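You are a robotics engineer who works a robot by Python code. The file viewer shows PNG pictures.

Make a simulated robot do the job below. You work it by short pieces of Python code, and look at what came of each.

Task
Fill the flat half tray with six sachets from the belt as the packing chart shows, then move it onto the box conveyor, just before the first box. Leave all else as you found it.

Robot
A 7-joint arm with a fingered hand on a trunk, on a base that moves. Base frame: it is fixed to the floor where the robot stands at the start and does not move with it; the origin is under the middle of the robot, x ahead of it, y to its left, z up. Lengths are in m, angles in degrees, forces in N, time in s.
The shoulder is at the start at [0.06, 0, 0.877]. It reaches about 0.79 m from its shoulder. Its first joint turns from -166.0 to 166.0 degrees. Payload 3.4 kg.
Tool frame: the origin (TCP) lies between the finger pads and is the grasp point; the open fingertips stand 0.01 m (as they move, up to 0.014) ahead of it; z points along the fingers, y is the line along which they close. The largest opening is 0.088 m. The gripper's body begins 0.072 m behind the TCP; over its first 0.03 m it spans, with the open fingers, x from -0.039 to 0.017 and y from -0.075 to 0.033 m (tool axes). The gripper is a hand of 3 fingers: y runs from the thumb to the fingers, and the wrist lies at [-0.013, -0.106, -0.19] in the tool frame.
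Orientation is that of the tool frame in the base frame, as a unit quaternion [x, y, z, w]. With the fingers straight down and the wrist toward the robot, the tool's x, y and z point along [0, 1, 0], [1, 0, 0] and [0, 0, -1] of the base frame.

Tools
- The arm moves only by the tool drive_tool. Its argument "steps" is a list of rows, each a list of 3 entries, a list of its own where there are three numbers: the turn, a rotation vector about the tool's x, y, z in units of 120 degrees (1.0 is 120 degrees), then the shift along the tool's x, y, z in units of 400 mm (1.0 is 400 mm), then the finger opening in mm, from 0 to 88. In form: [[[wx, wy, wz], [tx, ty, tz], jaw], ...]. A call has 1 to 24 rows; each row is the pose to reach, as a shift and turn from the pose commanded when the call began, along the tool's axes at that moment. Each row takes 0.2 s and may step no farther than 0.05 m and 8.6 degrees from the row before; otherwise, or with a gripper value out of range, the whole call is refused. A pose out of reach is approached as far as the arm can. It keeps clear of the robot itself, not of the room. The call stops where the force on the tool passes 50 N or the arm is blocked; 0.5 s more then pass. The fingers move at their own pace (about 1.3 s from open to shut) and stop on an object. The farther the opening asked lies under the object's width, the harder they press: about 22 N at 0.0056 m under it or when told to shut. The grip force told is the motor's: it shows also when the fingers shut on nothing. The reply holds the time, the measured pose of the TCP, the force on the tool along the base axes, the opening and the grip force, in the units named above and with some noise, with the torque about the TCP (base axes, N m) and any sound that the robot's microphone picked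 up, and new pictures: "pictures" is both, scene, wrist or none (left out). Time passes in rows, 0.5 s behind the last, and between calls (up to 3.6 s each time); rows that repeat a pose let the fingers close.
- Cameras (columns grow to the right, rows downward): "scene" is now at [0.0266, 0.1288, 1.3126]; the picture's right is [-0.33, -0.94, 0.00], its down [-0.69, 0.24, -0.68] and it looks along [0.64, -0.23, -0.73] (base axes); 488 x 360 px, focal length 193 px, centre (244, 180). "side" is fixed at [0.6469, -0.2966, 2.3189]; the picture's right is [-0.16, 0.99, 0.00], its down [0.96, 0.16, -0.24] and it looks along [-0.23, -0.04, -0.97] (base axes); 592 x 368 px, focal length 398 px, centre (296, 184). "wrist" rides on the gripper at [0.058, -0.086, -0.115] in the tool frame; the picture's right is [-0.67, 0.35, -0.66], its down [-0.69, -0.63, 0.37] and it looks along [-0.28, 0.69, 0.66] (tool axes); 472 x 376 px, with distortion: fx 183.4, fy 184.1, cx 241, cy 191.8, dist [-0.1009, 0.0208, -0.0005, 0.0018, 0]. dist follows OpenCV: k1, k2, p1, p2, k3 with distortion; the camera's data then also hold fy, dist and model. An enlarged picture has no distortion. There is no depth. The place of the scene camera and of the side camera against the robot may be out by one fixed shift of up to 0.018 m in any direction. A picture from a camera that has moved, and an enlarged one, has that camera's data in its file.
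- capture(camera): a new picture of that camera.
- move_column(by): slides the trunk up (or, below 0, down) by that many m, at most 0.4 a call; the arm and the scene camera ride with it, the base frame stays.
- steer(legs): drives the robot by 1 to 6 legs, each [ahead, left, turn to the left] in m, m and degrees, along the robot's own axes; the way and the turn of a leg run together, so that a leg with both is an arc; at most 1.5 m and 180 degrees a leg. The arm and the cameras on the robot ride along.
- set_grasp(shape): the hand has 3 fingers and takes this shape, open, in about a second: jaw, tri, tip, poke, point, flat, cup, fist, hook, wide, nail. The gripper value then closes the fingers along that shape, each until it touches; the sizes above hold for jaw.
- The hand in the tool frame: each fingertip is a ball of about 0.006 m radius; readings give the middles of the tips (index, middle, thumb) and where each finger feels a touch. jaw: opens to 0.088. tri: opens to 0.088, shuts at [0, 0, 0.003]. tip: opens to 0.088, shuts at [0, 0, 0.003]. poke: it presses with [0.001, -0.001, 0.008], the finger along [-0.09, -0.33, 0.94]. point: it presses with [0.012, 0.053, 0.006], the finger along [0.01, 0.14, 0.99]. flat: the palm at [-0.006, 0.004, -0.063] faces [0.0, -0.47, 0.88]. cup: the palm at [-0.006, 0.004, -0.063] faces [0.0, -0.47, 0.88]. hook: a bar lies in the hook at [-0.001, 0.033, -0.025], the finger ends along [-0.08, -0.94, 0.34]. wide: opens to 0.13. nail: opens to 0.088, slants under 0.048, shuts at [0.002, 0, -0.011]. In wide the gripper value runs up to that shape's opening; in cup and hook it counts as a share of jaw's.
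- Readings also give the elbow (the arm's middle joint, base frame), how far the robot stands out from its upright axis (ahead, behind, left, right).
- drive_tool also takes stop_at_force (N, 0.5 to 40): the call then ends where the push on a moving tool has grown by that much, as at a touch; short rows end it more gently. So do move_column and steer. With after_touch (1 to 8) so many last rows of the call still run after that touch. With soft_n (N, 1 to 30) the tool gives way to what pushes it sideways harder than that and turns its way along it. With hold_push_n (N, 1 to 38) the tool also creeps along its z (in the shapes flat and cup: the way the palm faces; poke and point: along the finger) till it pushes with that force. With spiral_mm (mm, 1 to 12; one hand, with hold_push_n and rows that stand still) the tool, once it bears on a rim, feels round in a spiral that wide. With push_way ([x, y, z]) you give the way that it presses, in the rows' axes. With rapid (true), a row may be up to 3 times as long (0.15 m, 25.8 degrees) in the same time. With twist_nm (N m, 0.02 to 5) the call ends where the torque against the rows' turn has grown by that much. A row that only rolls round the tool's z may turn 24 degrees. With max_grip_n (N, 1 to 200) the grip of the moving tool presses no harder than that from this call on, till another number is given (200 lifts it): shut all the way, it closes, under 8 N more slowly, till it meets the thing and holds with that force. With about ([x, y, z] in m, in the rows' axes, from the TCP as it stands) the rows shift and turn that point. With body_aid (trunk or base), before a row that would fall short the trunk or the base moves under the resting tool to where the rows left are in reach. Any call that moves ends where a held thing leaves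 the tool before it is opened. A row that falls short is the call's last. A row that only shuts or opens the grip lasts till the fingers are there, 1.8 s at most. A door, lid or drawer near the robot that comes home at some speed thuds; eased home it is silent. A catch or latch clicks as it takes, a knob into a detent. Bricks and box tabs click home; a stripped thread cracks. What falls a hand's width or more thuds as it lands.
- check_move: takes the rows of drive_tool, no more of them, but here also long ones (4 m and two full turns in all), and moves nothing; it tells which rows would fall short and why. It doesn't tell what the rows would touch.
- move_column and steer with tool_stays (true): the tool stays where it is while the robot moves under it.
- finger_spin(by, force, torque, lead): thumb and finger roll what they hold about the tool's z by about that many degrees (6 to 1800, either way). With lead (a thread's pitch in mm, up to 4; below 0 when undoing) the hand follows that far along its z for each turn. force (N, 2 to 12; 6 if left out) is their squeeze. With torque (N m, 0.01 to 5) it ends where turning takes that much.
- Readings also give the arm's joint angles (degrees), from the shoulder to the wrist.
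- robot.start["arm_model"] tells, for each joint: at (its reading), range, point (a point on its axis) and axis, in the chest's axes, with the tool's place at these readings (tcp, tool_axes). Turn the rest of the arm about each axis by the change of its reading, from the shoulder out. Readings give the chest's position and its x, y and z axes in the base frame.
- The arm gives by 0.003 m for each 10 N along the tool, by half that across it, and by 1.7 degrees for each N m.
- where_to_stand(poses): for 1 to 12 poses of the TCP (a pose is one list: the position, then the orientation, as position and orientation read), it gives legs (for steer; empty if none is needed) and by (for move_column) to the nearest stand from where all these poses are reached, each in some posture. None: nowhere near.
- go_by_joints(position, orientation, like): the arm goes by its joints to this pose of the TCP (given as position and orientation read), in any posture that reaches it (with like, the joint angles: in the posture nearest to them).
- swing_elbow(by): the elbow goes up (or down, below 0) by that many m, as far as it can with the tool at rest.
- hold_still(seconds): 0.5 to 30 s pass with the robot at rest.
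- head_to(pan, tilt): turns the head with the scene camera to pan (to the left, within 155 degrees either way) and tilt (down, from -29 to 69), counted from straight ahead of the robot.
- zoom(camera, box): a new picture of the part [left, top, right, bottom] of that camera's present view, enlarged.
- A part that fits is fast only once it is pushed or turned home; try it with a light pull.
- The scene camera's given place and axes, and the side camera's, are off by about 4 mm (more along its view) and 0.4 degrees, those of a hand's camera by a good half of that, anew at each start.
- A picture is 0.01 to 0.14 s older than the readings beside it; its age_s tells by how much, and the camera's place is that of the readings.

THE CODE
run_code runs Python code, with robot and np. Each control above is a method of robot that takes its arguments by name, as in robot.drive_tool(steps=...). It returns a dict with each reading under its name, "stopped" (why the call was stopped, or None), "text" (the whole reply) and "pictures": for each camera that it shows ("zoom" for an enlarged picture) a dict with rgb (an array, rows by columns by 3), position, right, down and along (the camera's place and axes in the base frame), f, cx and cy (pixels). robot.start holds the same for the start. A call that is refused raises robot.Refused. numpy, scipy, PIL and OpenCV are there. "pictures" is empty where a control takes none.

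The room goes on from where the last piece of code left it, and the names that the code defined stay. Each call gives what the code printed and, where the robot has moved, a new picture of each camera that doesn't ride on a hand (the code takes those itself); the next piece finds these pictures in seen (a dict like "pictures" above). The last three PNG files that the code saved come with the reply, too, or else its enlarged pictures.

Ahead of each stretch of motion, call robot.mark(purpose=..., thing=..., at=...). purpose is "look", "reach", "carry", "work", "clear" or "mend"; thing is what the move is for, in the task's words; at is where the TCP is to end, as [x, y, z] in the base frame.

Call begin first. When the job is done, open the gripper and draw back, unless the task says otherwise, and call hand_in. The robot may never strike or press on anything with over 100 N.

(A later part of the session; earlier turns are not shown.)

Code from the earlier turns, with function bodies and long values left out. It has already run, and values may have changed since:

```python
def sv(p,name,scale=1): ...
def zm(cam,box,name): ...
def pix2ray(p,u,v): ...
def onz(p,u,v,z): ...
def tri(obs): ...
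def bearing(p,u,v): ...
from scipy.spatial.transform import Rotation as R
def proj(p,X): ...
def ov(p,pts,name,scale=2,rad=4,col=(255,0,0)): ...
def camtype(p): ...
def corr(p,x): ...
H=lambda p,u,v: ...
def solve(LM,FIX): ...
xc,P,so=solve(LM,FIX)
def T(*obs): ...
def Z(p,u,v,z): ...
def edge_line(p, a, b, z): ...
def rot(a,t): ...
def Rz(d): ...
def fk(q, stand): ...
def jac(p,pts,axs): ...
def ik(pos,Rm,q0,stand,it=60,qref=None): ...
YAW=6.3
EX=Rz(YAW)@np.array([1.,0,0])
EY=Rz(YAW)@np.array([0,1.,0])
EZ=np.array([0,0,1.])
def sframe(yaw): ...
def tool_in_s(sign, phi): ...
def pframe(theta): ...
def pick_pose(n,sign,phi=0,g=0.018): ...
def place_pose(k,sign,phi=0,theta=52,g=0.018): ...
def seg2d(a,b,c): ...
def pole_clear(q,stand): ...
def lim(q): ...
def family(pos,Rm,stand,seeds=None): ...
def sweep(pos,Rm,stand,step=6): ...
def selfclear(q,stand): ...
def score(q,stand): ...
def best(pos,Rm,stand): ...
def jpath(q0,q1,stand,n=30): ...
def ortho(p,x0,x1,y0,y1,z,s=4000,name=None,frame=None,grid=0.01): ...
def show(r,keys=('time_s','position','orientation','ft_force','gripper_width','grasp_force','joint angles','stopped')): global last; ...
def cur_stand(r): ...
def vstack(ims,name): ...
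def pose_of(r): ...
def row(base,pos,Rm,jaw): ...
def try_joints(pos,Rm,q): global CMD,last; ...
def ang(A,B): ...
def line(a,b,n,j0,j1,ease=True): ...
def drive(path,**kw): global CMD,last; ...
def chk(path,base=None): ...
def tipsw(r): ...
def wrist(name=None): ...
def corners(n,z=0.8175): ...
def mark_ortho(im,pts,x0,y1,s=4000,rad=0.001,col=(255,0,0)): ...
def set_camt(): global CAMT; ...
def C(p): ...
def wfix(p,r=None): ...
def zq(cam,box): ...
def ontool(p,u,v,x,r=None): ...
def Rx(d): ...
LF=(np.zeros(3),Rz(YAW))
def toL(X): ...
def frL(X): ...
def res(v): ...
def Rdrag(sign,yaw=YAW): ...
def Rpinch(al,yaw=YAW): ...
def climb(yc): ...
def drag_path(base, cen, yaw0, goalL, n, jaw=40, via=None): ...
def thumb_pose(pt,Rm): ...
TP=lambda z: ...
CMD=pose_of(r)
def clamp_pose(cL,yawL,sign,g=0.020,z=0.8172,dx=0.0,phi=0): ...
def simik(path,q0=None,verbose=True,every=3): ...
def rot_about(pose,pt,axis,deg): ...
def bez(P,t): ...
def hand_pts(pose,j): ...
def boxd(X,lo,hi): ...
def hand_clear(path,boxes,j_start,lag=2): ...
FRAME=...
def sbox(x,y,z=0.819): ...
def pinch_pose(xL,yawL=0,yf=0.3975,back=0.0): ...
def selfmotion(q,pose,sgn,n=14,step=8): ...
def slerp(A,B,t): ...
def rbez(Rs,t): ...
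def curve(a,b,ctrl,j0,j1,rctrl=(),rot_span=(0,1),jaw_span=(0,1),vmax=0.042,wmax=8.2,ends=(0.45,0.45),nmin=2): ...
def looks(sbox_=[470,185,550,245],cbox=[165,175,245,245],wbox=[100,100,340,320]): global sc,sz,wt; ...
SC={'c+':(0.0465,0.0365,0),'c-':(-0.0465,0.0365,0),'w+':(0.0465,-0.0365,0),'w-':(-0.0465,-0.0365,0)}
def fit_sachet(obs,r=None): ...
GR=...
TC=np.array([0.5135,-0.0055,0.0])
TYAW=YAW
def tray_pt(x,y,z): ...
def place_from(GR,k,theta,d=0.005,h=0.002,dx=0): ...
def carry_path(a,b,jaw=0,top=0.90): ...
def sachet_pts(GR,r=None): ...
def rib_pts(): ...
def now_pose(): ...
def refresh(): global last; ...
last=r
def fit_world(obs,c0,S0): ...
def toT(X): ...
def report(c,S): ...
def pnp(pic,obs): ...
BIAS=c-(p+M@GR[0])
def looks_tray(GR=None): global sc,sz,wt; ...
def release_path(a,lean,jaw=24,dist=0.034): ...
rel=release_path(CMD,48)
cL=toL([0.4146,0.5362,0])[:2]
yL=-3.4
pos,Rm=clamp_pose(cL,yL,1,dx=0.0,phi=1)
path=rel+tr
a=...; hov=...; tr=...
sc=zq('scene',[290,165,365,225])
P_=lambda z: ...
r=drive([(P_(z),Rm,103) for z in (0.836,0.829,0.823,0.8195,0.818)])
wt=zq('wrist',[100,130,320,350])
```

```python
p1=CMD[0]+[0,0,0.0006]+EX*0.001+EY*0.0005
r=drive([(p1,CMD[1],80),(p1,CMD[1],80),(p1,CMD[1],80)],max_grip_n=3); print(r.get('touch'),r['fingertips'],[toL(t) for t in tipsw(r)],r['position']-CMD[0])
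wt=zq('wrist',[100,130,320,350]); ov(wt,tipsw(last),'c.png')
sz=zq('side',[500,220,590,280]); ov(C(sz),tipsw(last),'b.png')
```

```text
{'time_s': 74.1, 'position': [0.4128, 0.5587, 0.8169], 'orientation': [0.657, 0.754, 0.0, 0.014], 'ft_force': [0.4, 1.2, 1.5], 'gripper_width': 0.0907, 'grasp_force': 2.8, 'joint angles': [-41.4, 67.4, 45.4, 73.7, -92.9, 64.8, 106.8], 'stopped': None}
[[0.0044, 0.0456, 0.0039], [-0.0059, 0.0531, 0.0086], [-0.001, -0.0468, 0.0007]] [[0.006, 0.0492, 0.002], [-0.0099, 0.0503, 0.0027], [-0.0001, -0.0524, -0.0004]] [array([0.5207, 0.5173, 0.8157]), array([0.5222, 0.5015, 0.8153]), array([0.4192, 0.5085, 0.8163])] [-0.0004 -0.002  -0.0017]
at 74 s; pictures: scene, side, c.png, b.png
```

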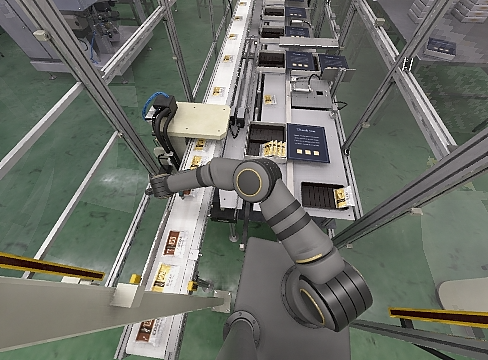

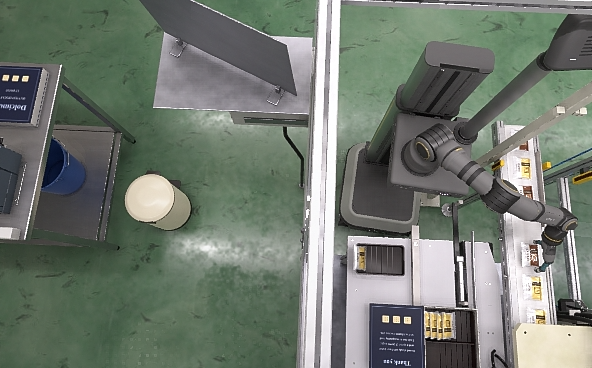

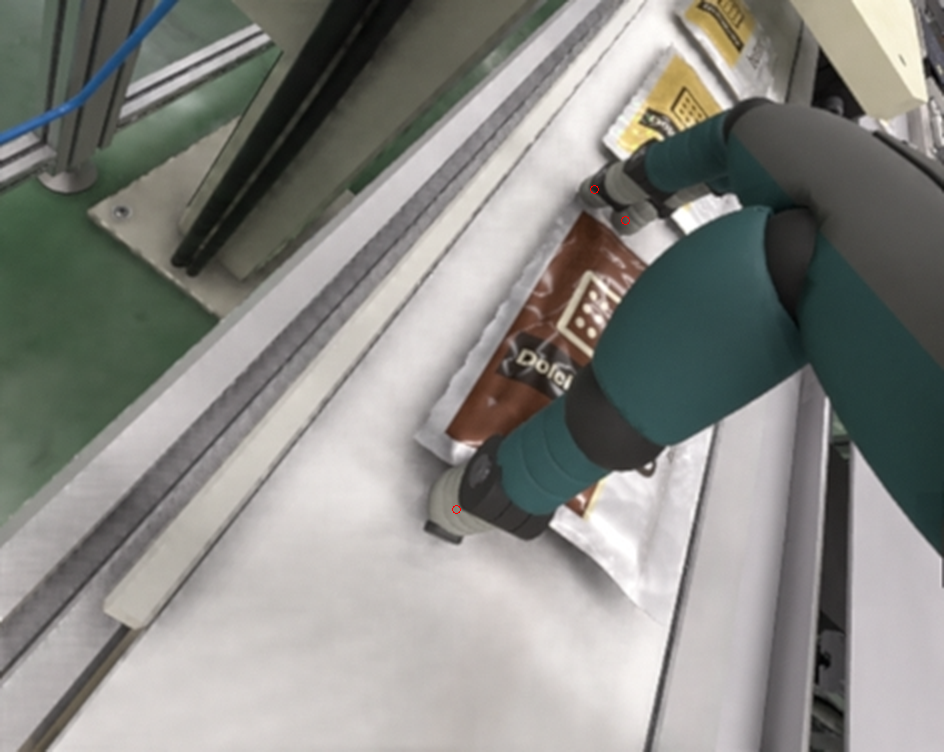

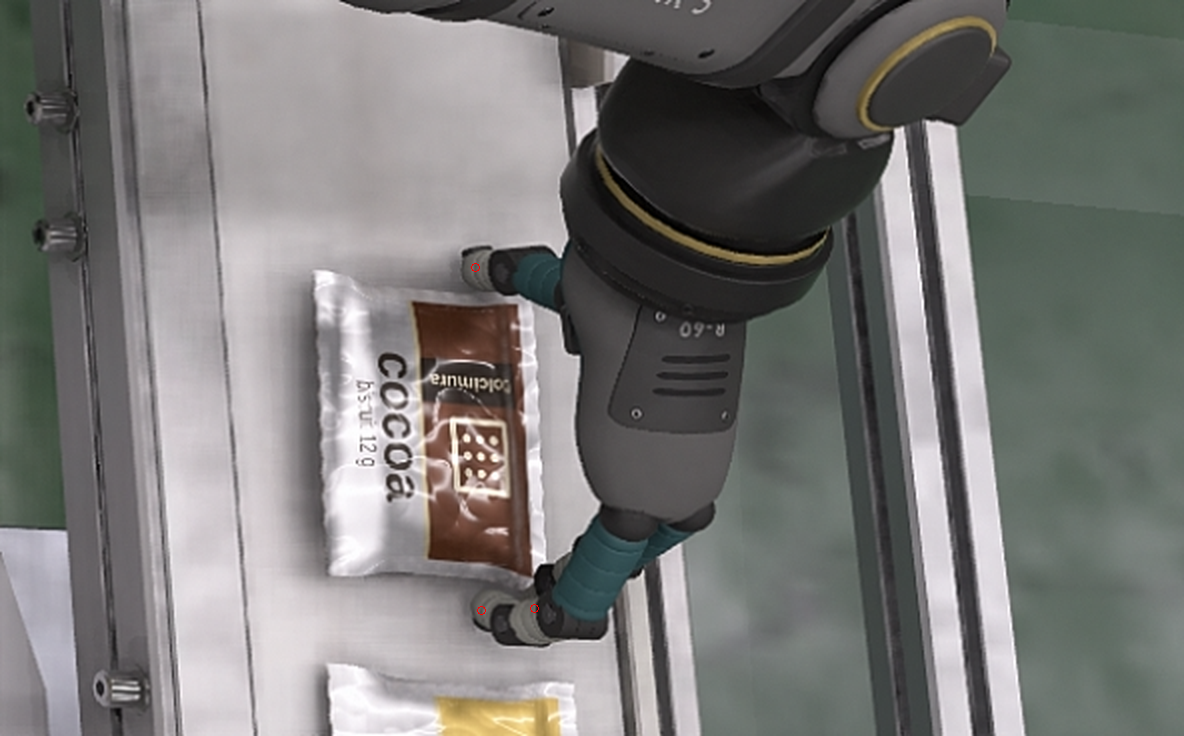

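```python
def slide_path(sign,yawL,xgoal=None,ygoal=0.4385,dz=0.0007,tilt=20,via=None,vmax=0.011):
    mid=np.array([-0.0045,0,0.0025]) if sign>0 else np.array([0.0025,0,0.0025])
    m0=CMD[0]+CMD[1]@mid; mL=toL(m0); g=frL([mL[0] if xgoal is None else xgoal,ygoal,mL[2]+dz])
    M1=Rz(-yawL)@CMD[1]; b=(g-M1@mid,M1)
    ctrl=[] if via is None else [frL([v[0],v[1],mL[2]+dz])-M1@mid for v in via]
    pull=curve(CMD,b,ctrl,80,80,vmax=vmax,ends=(0.4,0.35),rot_span=(0,0.5))
    out=[]
    for i,dg in enumerate((tilt*0.3,tilt*0.68,tilt)):
        p_,M_=rot_about(b,g,EX,dg); out.append((p_+[0,0,0.0005*(i+1)],M_,80))
    out+=[(p_+[0,0,0.0015],M_,97),(p_+[0,0,0.010],M_,97),(p_+[0,0,0.026],M_,97)]
    return pull,out
pull,fl=slide_path(1,yL); path=pull+fl; print(len(path),chk(path).split('\n')[0]); simik(path,every=4)
robot.mark(purpose='work',thing='first cocoa sachet',at=path[-1][0].round(4).tolist())
r=drive(path); print(r.get('touch'),[toL(t) for t in tipsw(r)])
sz=zq('side',[490,225,570,280]); wt=zq('wrist',[130,140,330,376]); 
vstack([ortho(p,0.39,0.57,0.36,0.46,0.819,s=6000,frame=LF,grid=0.005) for p in (sz,wt)],'a.png')
```

```text
15 every row is in reach
0 [-41.  67.  45.  75. -93.  64. 107.] err 0.0000 pole 0.189 elb [0.3  0.25 1.15] wr [0.31 0.53 1.01]
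4 [-34.  61.  45.  88. -96.  60. 111.] err 0.0000 pole 0.199 elb [0.31 0.23 1.18] wr [0.31 0.49 1.01]
8 [-30.  57.  45.  96. -98.  58. 114.] err 0.0000 pole 0.194 elb [0.32 0.21 1.19] wr [0.32 0.46 1.01]
12 [ -20.   53.   45.  110. -122.   44.  145.] err 0.0000 pole 0.203 elb [0.33 0.17 1.21] wr [0.32 0.4  0.99]
14 [ -19.   49.   47.  111. -117.   43.  141.] err 0.0000 pole 0.202 elb [0.32 0.16 1.22] wr [0.32 0.4  1.02]
{'time_s': 78.5, 'position': [0.4206, 0.4899, 0.8461], 'orientation': [0.627, 0.761, 0.122, -0.113], 'ft_force': [-0.5, 0.3, 0.3], 'gripper_width': 0.1003, 'grasp_force': 0.1, 'joint angles': [-17.6, 49.0, 48.1, 111.7, -117.3, 43.5, 141.0], 'stopped': None}
None [array([0.5204, 0.4508, 0.8483]), array([0.5268, 0.4366, 0.8446]), array([0.4126, 0.4358, 0.8467])]
at 79 s; pictures: scene, side, a.png
```

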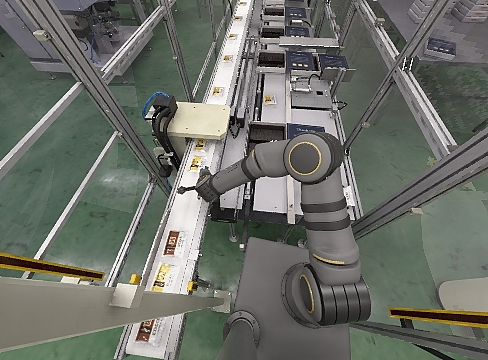

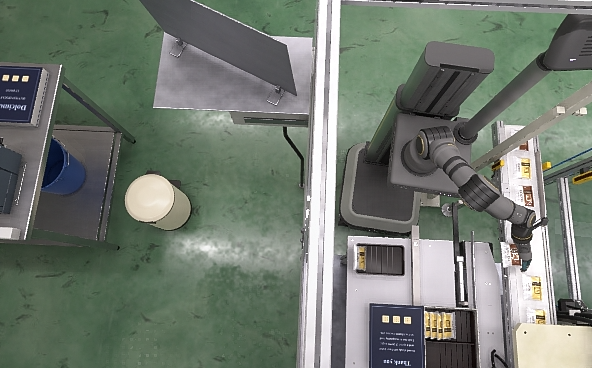

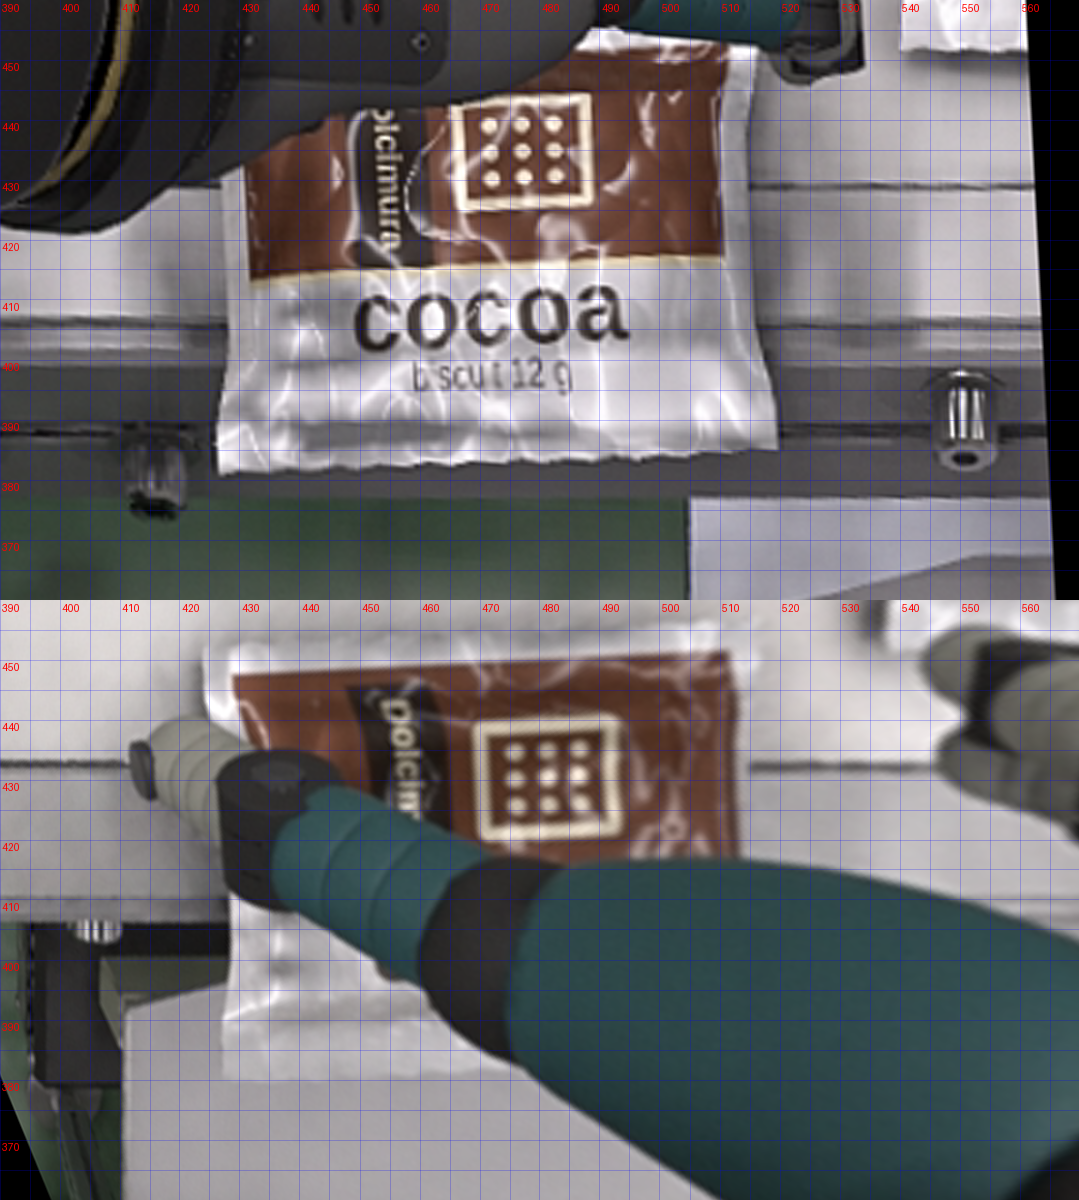

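```python
def pinch_path(xL,yawL,via,j0=97,yf=0.3962):
    pre=pinch_pose(xL,yawL,yf=yf,back=0.030); pin=pinch_pose(xL,yawL,yf=yf)
    pre=(pre[0]+EZ*0.001,pre[1]); pin=(pin[0]+EZ*0.001,pin[1])
    a=toL(CMD[0]); c1=frL([a[0],0.42,0.875]); c2=frL([xL,0.342,0.875])
    sw=curve(CMD,pre,[c1,c2],36,36,rctrl=via,rot_span=(0,0.9),ends=(0.5,0.4))
    return sw+line(pre,pin,4,36,28)+[(*pin,0),(*pin,0)]
path=pinch_path(0.4725,2.5,[Rpinch(60,YAW+35)])
print(len(path),hand_clear(path[:-2],FRAME+[sbox(0.4715,0.4195),sbox(0.588,0.487,0.8165)],97)); print(chk(path).split('\n')[0]); qs=simik(path,every=4)
```

```text
21 [13 14 15 17 18 20 19 20 20 20 21 22 21 18 12  7  2  4  4]
every row is in reach
0 [ -18.   49.   49.  110. -111.   44.  139.] err 0.0000 pole 0.201 elb [0.32 0.16 1.22] wr [0.32 0.4  1.02]
4 [-12.  49.  55. 103. -79.  51. 132.] err 0.0000 pole 0.228 elb [0.33 0.15 1.22] wr [0.36 0.41 1.07]
8 [ -0.  53.  61. 101. -60.  52. 137.] err 0.0000 pole 0.250 elb [0.35 0.1  1.21] wr [0.41 0.38 1.08]
12 [ 15.  58.  63. 110. -51.  36. 146.] err 0.0000 pole 0.250 elb [0.36 0.04 1.19] wr [0.44 0.3  1.04]
16 [ 11.  62.  59. 109. -52.  28. 151.] err 0.0000 pole 0.250 elb [0.37 0.05 1.18] wr [0.44 0.31 1.  ]
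20 [  8.  63.  57. 107. -53.  27. 152.] err 0.0000 pole 0.250 elb [0.37 0.07 1.17] wr [0.43 0.32 1.  ]
at 79 s; pictures: scene, side
```

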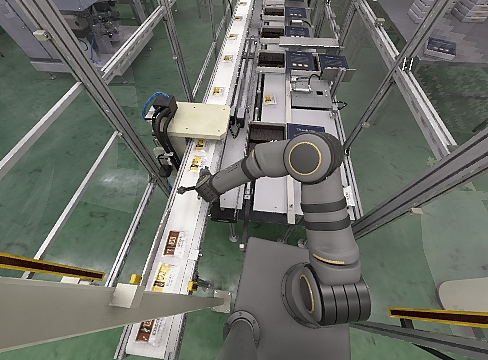

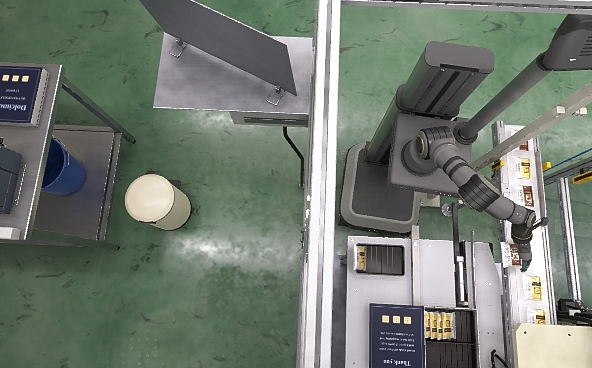

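```python
def pinch_path(xL,yawL,via,j0=97,yf=0.3962):
    pre=pinch_pose(xL,yawL,yf=yf,back=0.030); pin=pinch_pose(xL,yawL,yf=yf)
    pre=(pre[0]+EZ*0.0,pre[1]); pin=(pin[0]+EZ*0.0005,pin[1])
    a=toL(CMD[0]); c1=frL([a[0],0.42,0.875]); c2=frL([xL,0.342,0.875])
    sw=curve(CMD,pre,[c1,c2],38,38,rctrl=via,rot_span=(0,0.9),ends=(0.5,0.4))
    return sw+line(pre,pin,4,38,38)+[(*pin,0),(*pin,0)]
path=pinch_path(0.4725,2.5,[Rpinch(60,YAW+35)])
print(hand_clear(path[:-2],FRAME+[sbox(0.4715,0.4195),sbox(0.588,0.487,0.8165)],97))
robot.mark(purpose='reach',thing='first cocoa sachet',at=path[-1][0].round(4).tolist())
r=drive(path,max_grip_n=4); print(r.get('touch'),r['fingertips'],[toL(t) for t in tipsw(r)],r['position']-CMD[0])
looks([470,215,550,275],[170,150,250,220])
```

```text
[13 14 15 17 18 19 19 19 19 20 21 22 21 19 13  9  6  8  6]
{'time_s': 84.5, 'position': [0.4262, 0.4478, 0.8181], 'orientation': [0.842, 0.064, -0.041, -0.535], 'ft_force': [0.0, -1.7, 0.1], 'gripper_width': 0.0057, 'grasp_force': 3.8, 'joint angles': [8.7, 63.9, 57.8, 106.6, -54.5, 28.0, 153.3], 'stopped': None}
[[0.0065, 0.0057, 0.0052], [-0.0092, 0.0045, 0.0009], [-0.0003, -0.0059, 0.004]] [[0.0054, 0.0082, 0.0031], [-0.009, 0.0098, 0.0024], [-0.0001, -0.0117, 0.0037]] [array([0.4782, 0.3979, 0.8094]), array([0.4639, 0.396 , 0.8082]), array([0.4723, 0.4066, 0.8271])] [ 0.0002 -0.0004 -0.0025]
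at 85 s; pictures: scene, side, b.png, c.png, a.png
```

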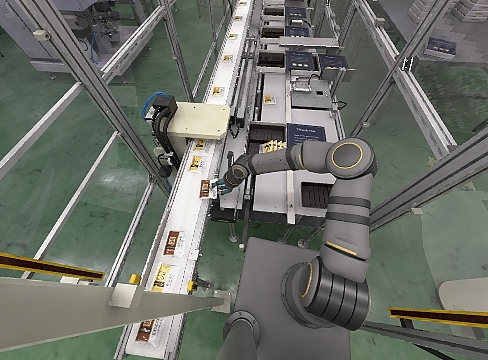

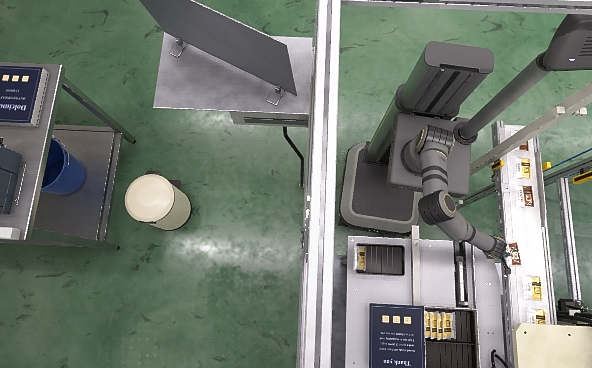

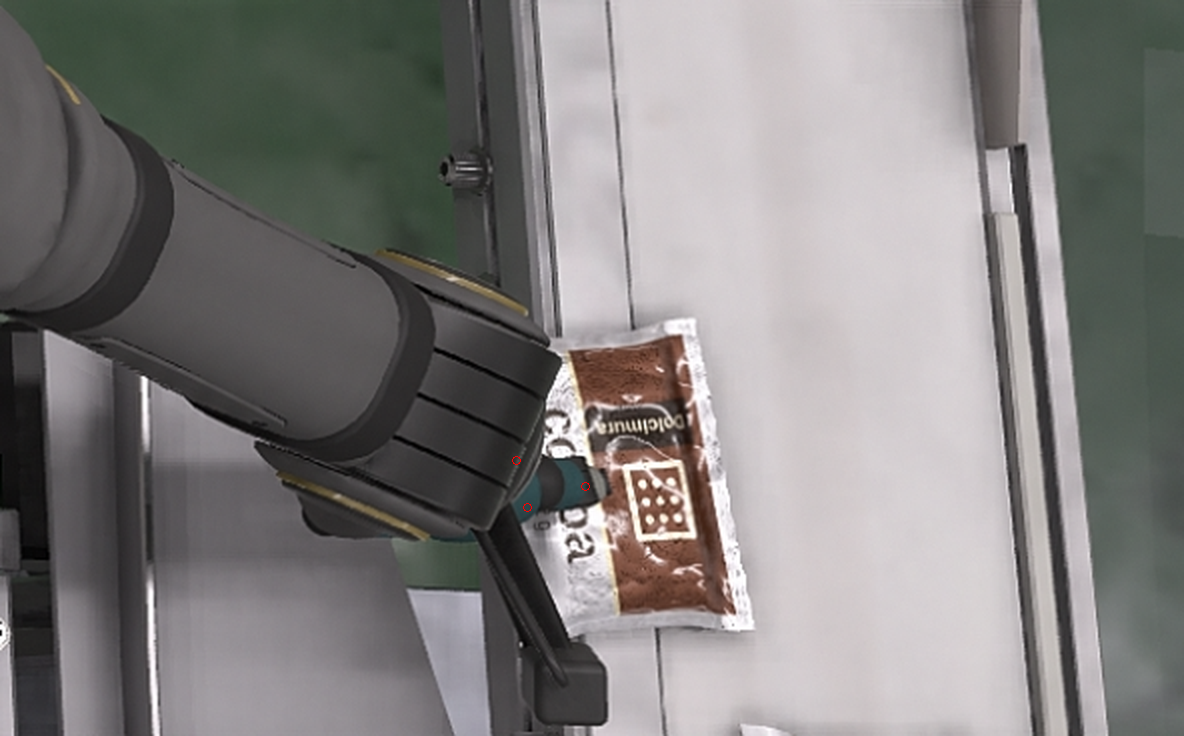

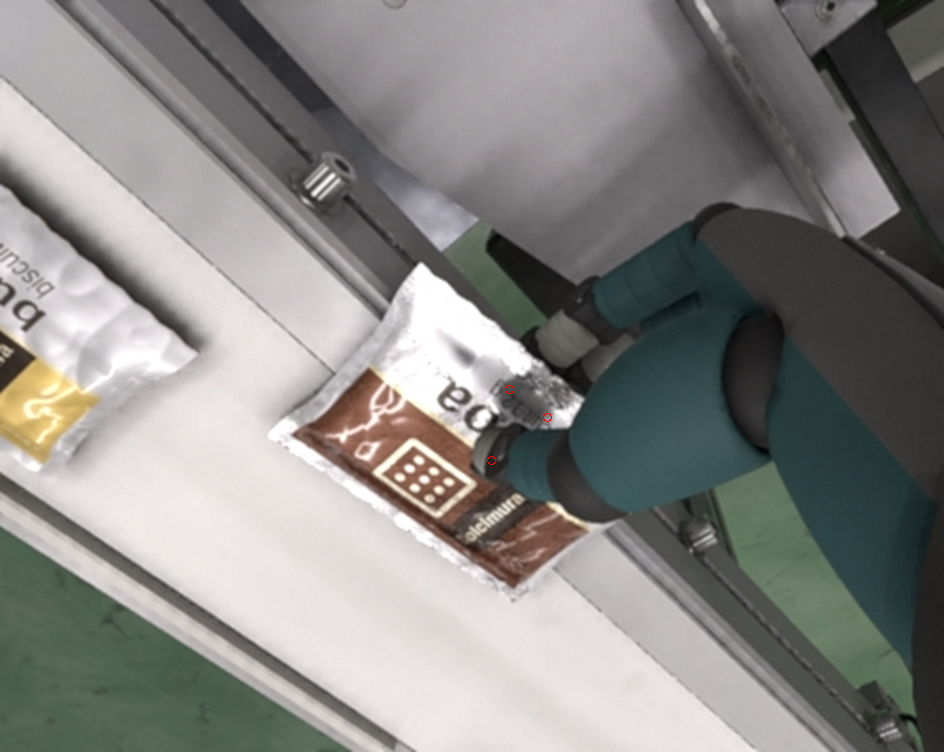

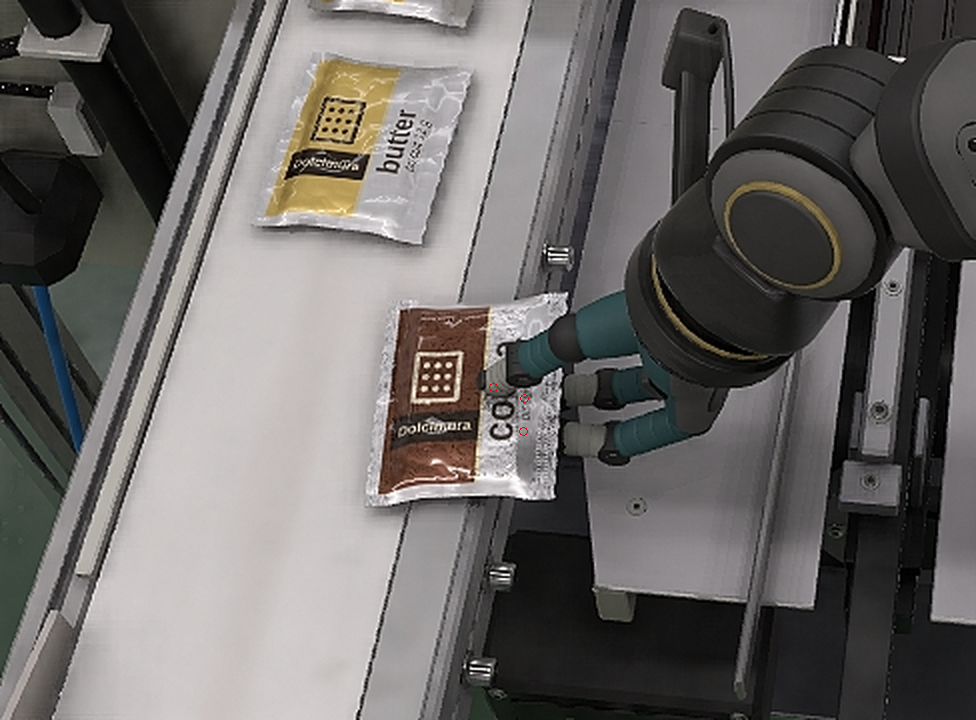

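```python
print(last['text'])
sv(zq('scene',[196,176,224,202]),'a.png',2)
sv(zq('wrist',[165,170,265,290]),'b.png',2)
sv(zq('side',[500,238,528,268]),'c.png',2)
```

```text
time_s: 84.5
position: [0.4262, 0.4478, 0.8181]
orientation: [0.842, 0.064, -0.041, -0.535]
ft_force: [0.0, -1.7, 0.1]
mean force: [-0.27, -1.96, 0.41]
ft_torque: [-0.01, 0.01, -0.02]
gripper_width: 0.0057
grasp_force: 3.8
shape: wide
fingertips: [[0.0054, 0.0082, 0.0031], [-0.009, 0.0098, 0.0024], [-0.0001, -0.0117, 0.0037]]
touch: [[0.0065, 0.0057, 0.0052], [-0.0092, 0.0045, 0.0009], [-0.0003, -0.0059, 0.004]]
joint angles: [8.7, 63.9, 57.8, 106.6, -54.5, 28.0, 153.3]
elbow: [0.371, 0.0658, 1.1693]
joints allow a turn about the tool's z of: [130.0, -20.0]
trunk travel left (down, up): [-0.543, 0.047]
robot x, y, heading: [0.0706, 0.0724, -0.0]
stands out: [0.446, 0.279, 0.392, 0.279]
chest position: [0.0685, 0.0732, 1.0685]
chest axes: [[1.0, 0.0, 0.0002], [0.0, 1.0, -0.0006], [-0.0002, 0.0006, 1.0]]
head pan, tilt: [11.9, 57.9]
at 85 s; pictures: a.png, b.png, c.png
```

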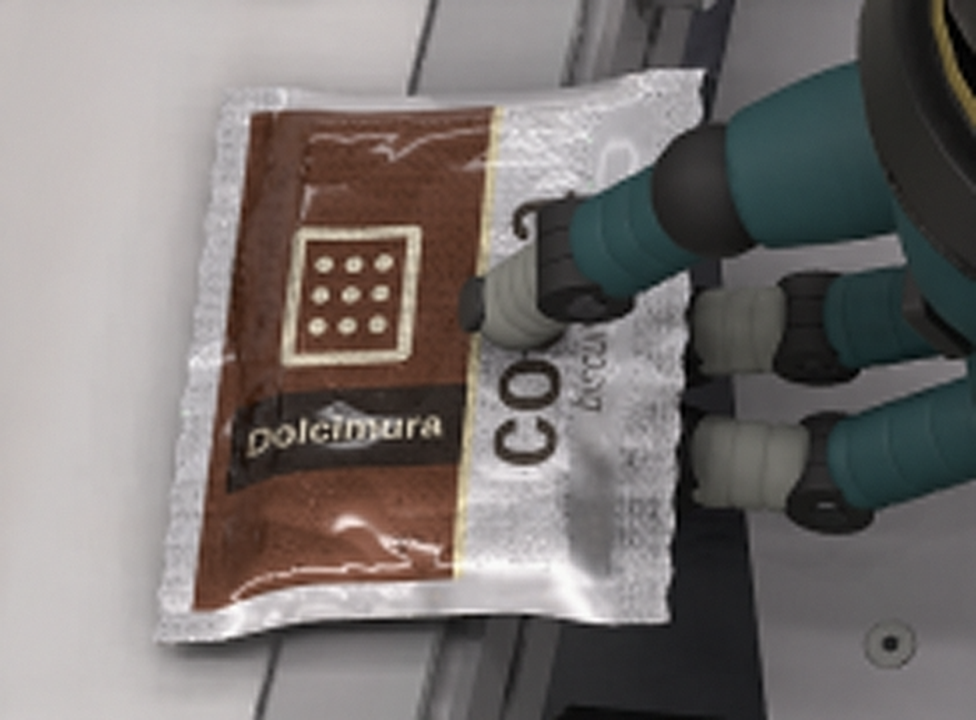

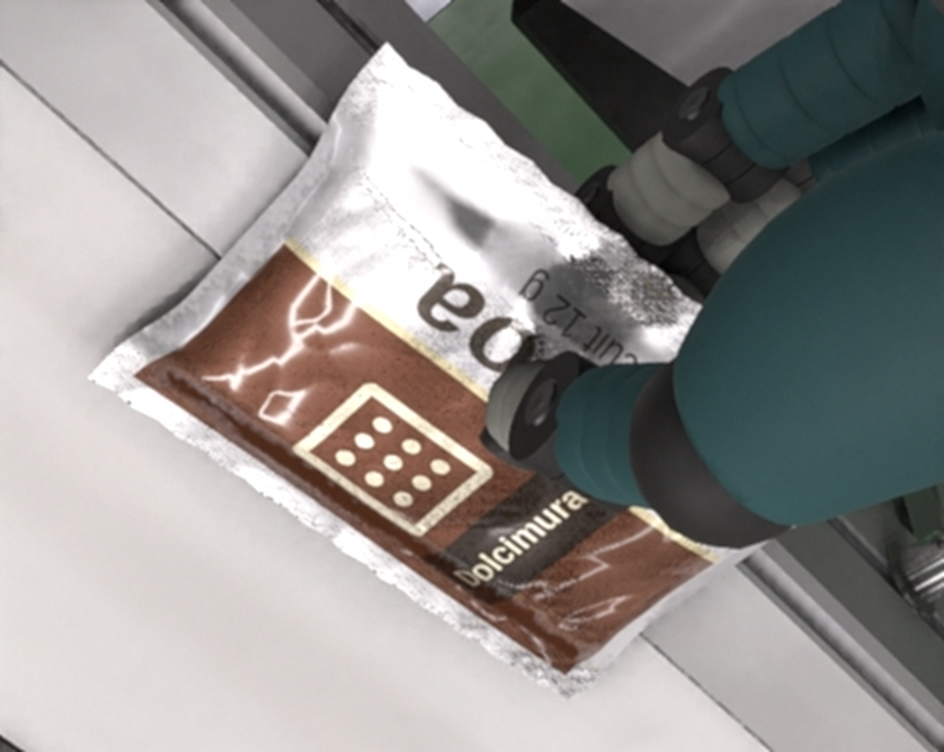

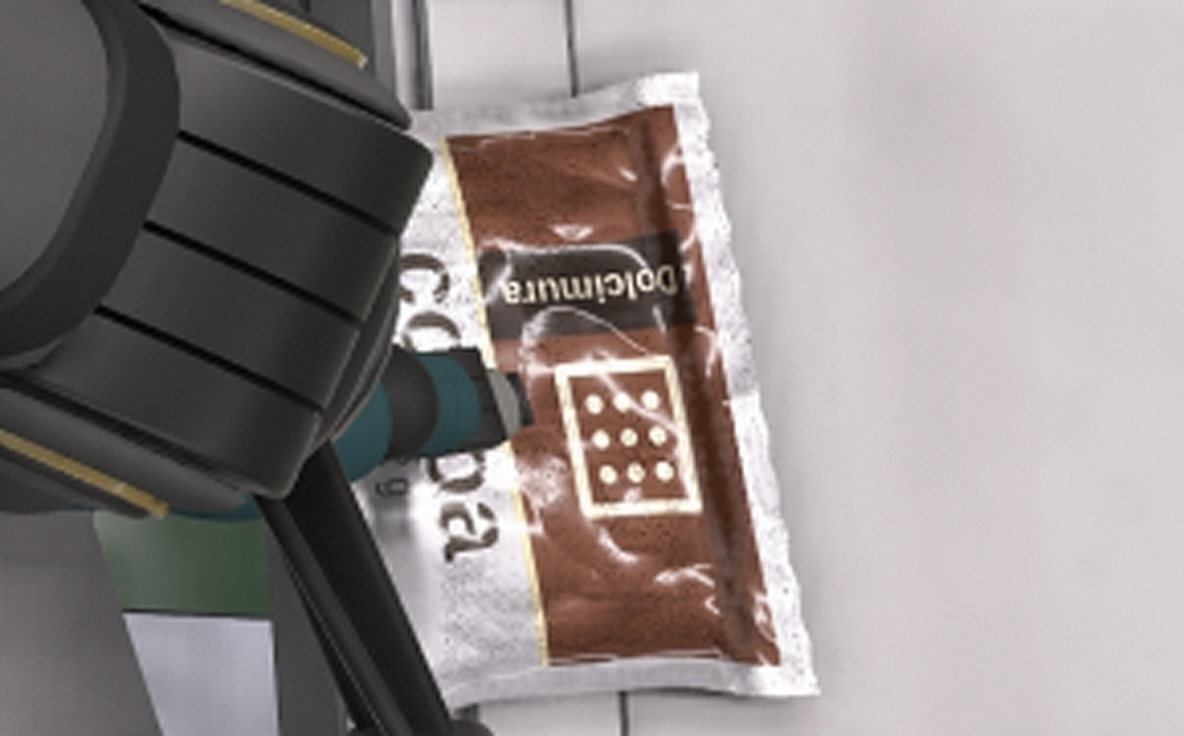

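```python
def lift_carry(k,GR,theta=72,hov=0.030):
    p0=CMD[0].copy()
    up=[(p0-EY*dy+EZ*dz,CMD[1],0) for dy,dz in ((0.0015,0.003),(0.002,0.010),(0.003,0.023))]
    plc=place_from(GR,k,theta,d=0.007); plc=(plc[0]-BIAS,plc[1]); prep=(plc[0]+EZ*(hov+0.003),plc[1])
    a=up[-1][:2]; c1=a[0]+(prep[0]-a[0])*0.08; c1[2]=0.905; c2=a[0]+(prep[0]-a[0])*0.93; c2[2]=0.905
    return up+curve(a,prep,[c1,c2],0,0,vmax=0.04,wmax=6,ends=(0.5,0.25)),plc
TC=TC+EY*0.0015
path,plc=lift_carry(1,GR); print(len(path),chk(path).split('\n')[0]); simik(path,every=5)
print([round(float((w[0]+w[1]@(GR[0]+GR[1]@[0,0.0365,0]))[2]),3) for w in path])
robot.mark(purpose='carry',thing='first cocoa sachet',at=plc[0].round(4).tolist())
r=drive(path); print(r.get('touch'),r['fingertips'],r['position']-CMD[0])
looks_tray(GR)
```

```text
19 every row is in reach
0 [  9.  64.  58. 107. -54.  29. 153.] err 0.0000 pole 0.251 elb [0.37 0.06 1.17] wr [0.43 0.32 1.  ]
5 [ 22.  52.  67. 113. -48.  43. 149.] err 0.0000 pole 0.251 elb [0.34 0.02 1.22] wr [0.44 0.28 1.07]
10 [ 47.  40.  71. 120. -48.  56. 132.] err 0.0000 pole 0.251 elb [ 0.27 -0.04  1.26] wr [0.47 0.15 1.1 ]
15 [ 56.  38.  58. 116. -64.  58. 121.] err 0.0000 pole 0.251 elb [ 0.25 -0.06  1.26] wr [0.49 0.04 1.08]
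18 [ 51.  43.  47. 113. -78.  58. 127.] err 0.0000 pole 0.251 elb [ 0.27 -0.06  1.24] wr [0.5  0.01 1.04]
[0.814, 0.821, 0.834, 0.843, 0.851, 0.856, 0.859, 0.86, 0.859, 0.858, 0.856, 0.852, 0.848, 0.842, 0.835, 0.825, 0.812, 0.797, 0.789]
{'time_s': 89.6, 'position': [0.5163, -0.0674, 0.8357], 'orientation': [0.995, 0.066, -0.003, -0.074], 'ft_force': [-1.0, -0.3, -0.1], 'gripper_width': 0.0055, 'grasp_force': 4.1, 'joint angles': [50.9, 42.1, 46.4, 114.1, -78.4, 56.5, 127.3], 'stopped': None}
[[0.0045, 0.0038, 0.0036], [-0.0093, 0.0033, 0.0022], [0.0014, -0.0062, 0.0032]] [[0.0059, 0.0071, 0.0036], [-0.0087, 0.0093, 0.0034], [-0.0001, -0.0117, 0.0037]] [-0.0027 -0.0016 -0.0017]
at 90 s; pictures: scene, side, b.png, c.png, a.png
```

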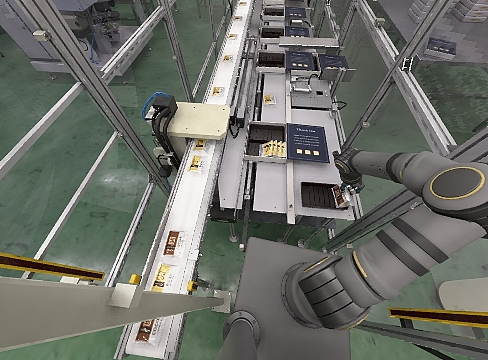

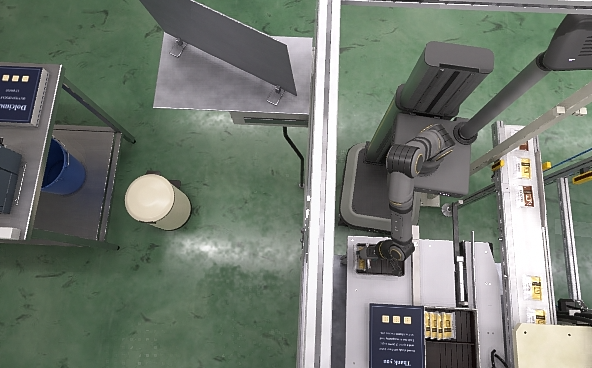

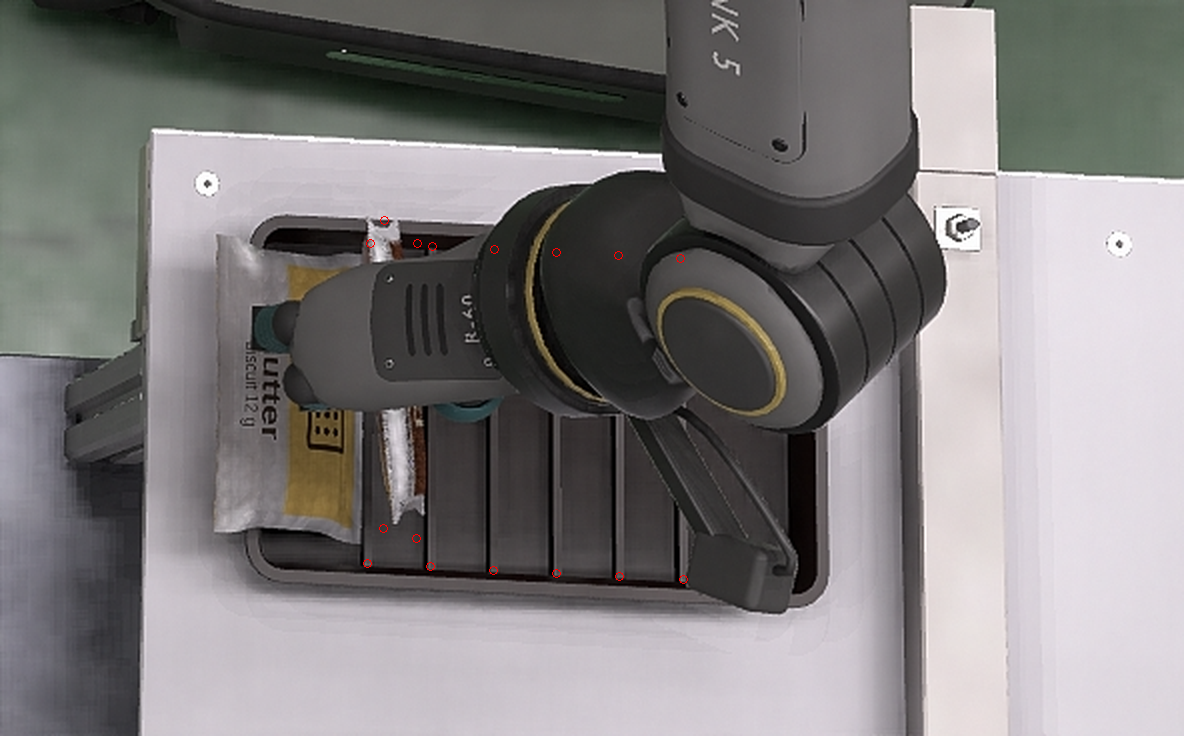

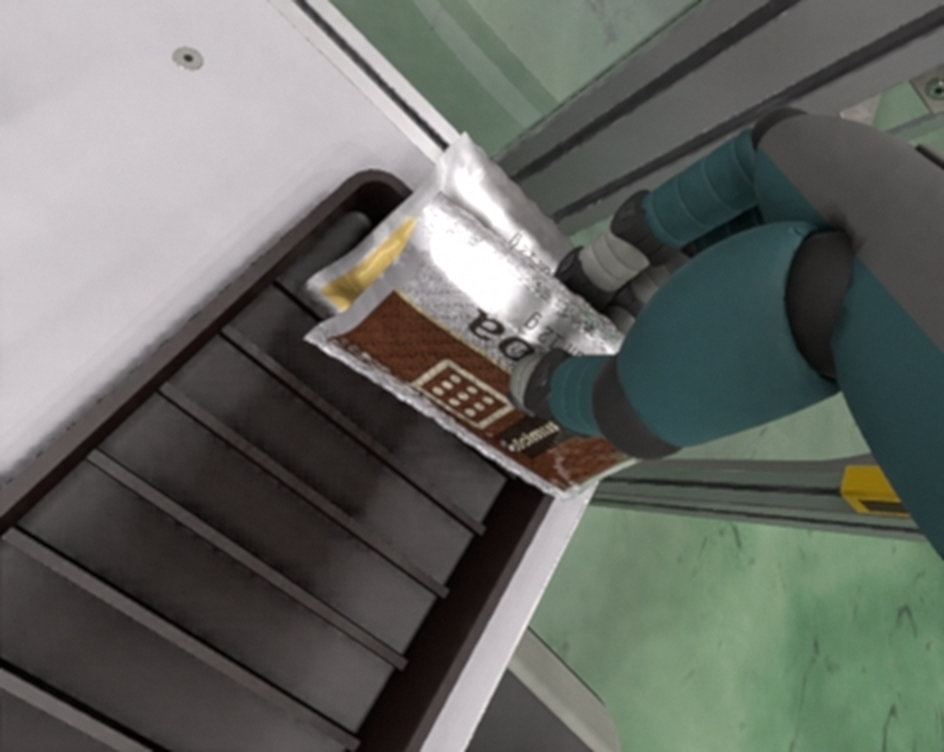

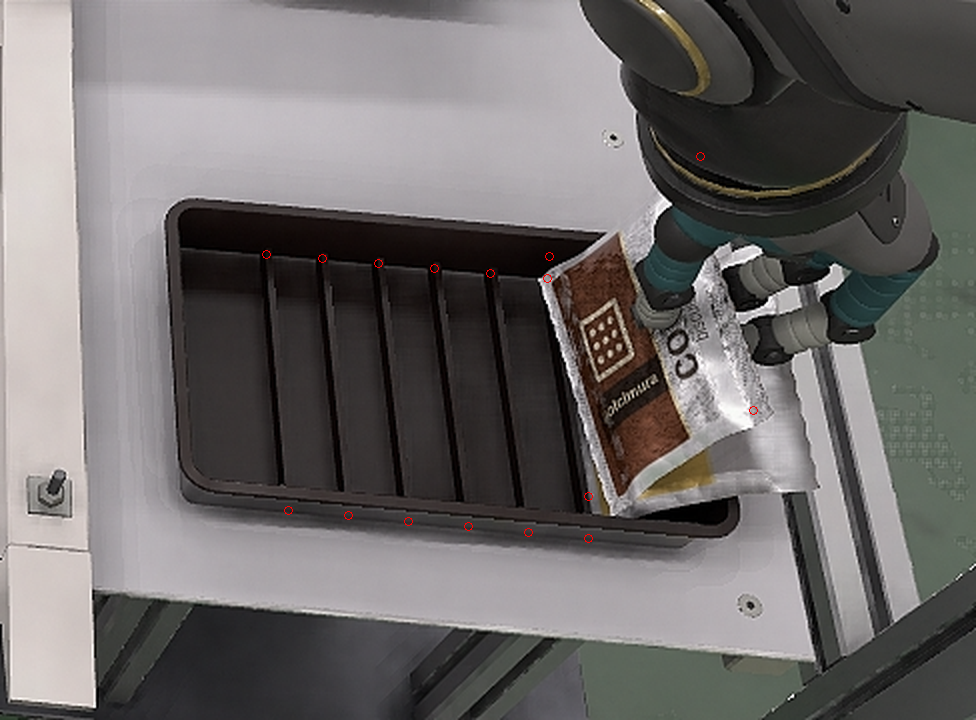

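```python
def wrist_from_tray(obs):
    v=pnp(wt,obs); q=dict(wt); A=np.array([wt['right'],wt['down'],wt['along']]).T@R.from_rotvec(v[3:]).as_matrix(); q.update(position=wt['position']+v[:3],right=A[:,0],down=A[:,1],along=A[:,2]); return q
rp=rib_pts()
wq=wrist_from_tray([(rp[1],279,281),(rp[3],223,331),(rp[5],162,387),(rp[7],88,455),(rp[9],5,535),(rp[2],484,532),(rp[4],446,593),(rp[6],403,664),(P['S2'],188,58)])
p,M=pose_of(last)
c,S=fit_world([('c+',sc,537,279),('c-',sc,615,516),('w-',sc,774,416),('w+',sz,393,524),('c+',sz,424,517),('w-',sz,368,218),('c+',wq,304,339),('c-',wq,557,499)],p+BIAS+M@GR[0],M@GR[1]); report(c,S)
GR2=(M.T@(c-BIAS-p),M.T@S); print(GR2[0],np.degrees(R.from_matrix(GR2[1]@np.array([[1,0,0],[0,0,1],[0,-1,0]])).as_rotvec()))
```

```text
shift mm [-2.9  4.2  0.1] rot [-0.19  0.05 -0.06] [-0.7 -1.6  0.3 -1.1 -0.3  0.2  1.1 -0.2  0.6 -0.4 -0.7  0.2 -0.2  1.2  0.5  1.  -1.1  0.8]
res [ 0.2  0.3 -1.2  0.3 -0.4 -0.3  0.4 -0.   0.1 -0.3 -0.9 -0.4 -1.  -1.2  1.5 -0.2]
c+ [ 36.4 -36.2 781.6]
c- [-55.9 -46.5 785.8]
w+ [ 42.  -57.8 851.2]
w- [-50.3 -68.1 855.4]
tilt 72.4
[-0.0013 -0.0052  0.0168] [ 8.9654 -3.8869 -4.3482]
at 90 s; pictures: none, as the robot has not moved
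```

```python
plc=place_from(GR2,1,72,d=0.007); plc=(plc[0]-BIAS+[0.002,0.001,0.0015],plc[1])
print(plc[0],CMD[0],ang(CMD[1],plc[1]))
mid=(plc[0]+EZ*0.012,plc[1])
path=curve(CMD,mid,[plc[0]+EZ*0.032],0,0,vmax=0.008,wmax=3,rot_span=(0,0.5),ends=(0.6,0.5))
for w in path:
    cs=[toT(w[0]+BIAS-[0.002,0.001,0.0015]+w[1]@(GR2[0]+GR2[1]@np.array(SC[k])))*1000 for k in ('c+','c-')]
    print(np.round(cs[0]),np.round(cs[1]))
print(chk(path))
robot.mark(purpose='carry',thing='cocoa sachet 2 into the tray',at=plc[0].tolist())
r=drive(path,max_grip_n=4)
looks_tray(GR2)
```

```text
[ 0.5234 -0.0635  0.8084] [ 0.519  -0.0658  0.8374] 6.816570554304902
[ 39. -36. 783.] [-53. -44. 786.]
[ 42. -37. 783.] [-51. -42. 785.]
[ 45. -39. 782.] [-48. -39. 782.]
[ 46. -38. 776.] [-47. -38. 776.]
[ 46. -38. 770.] [-47. -38. 770.]
[ 46. -38. 767.] [-47. -38. 767.]
every row is in reach
fingertips at the last pose, as now bent (base frame): [[0.528, -0.07, 0.814], [0.513, -0.073, 0.814], [0.521, -0.053, 0.817]]
{'time_s': 91.1, 'position': [0.5199, -0.0641, 0.819], 'orientation': [0.996, 0.01, 0.023, -0.08], 'ft_force': [0.4, 0.3, 0.3], 'gripper_width': 0.0055, 'grasp_force': 4.2, 'joint angles': [49.2, 45.5, 45.1, 112.5, -79.8, 57.1, 135.8], 'stopped': None}
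at 91 s; pictures: scene, side, b.png, c.png, a.png
```

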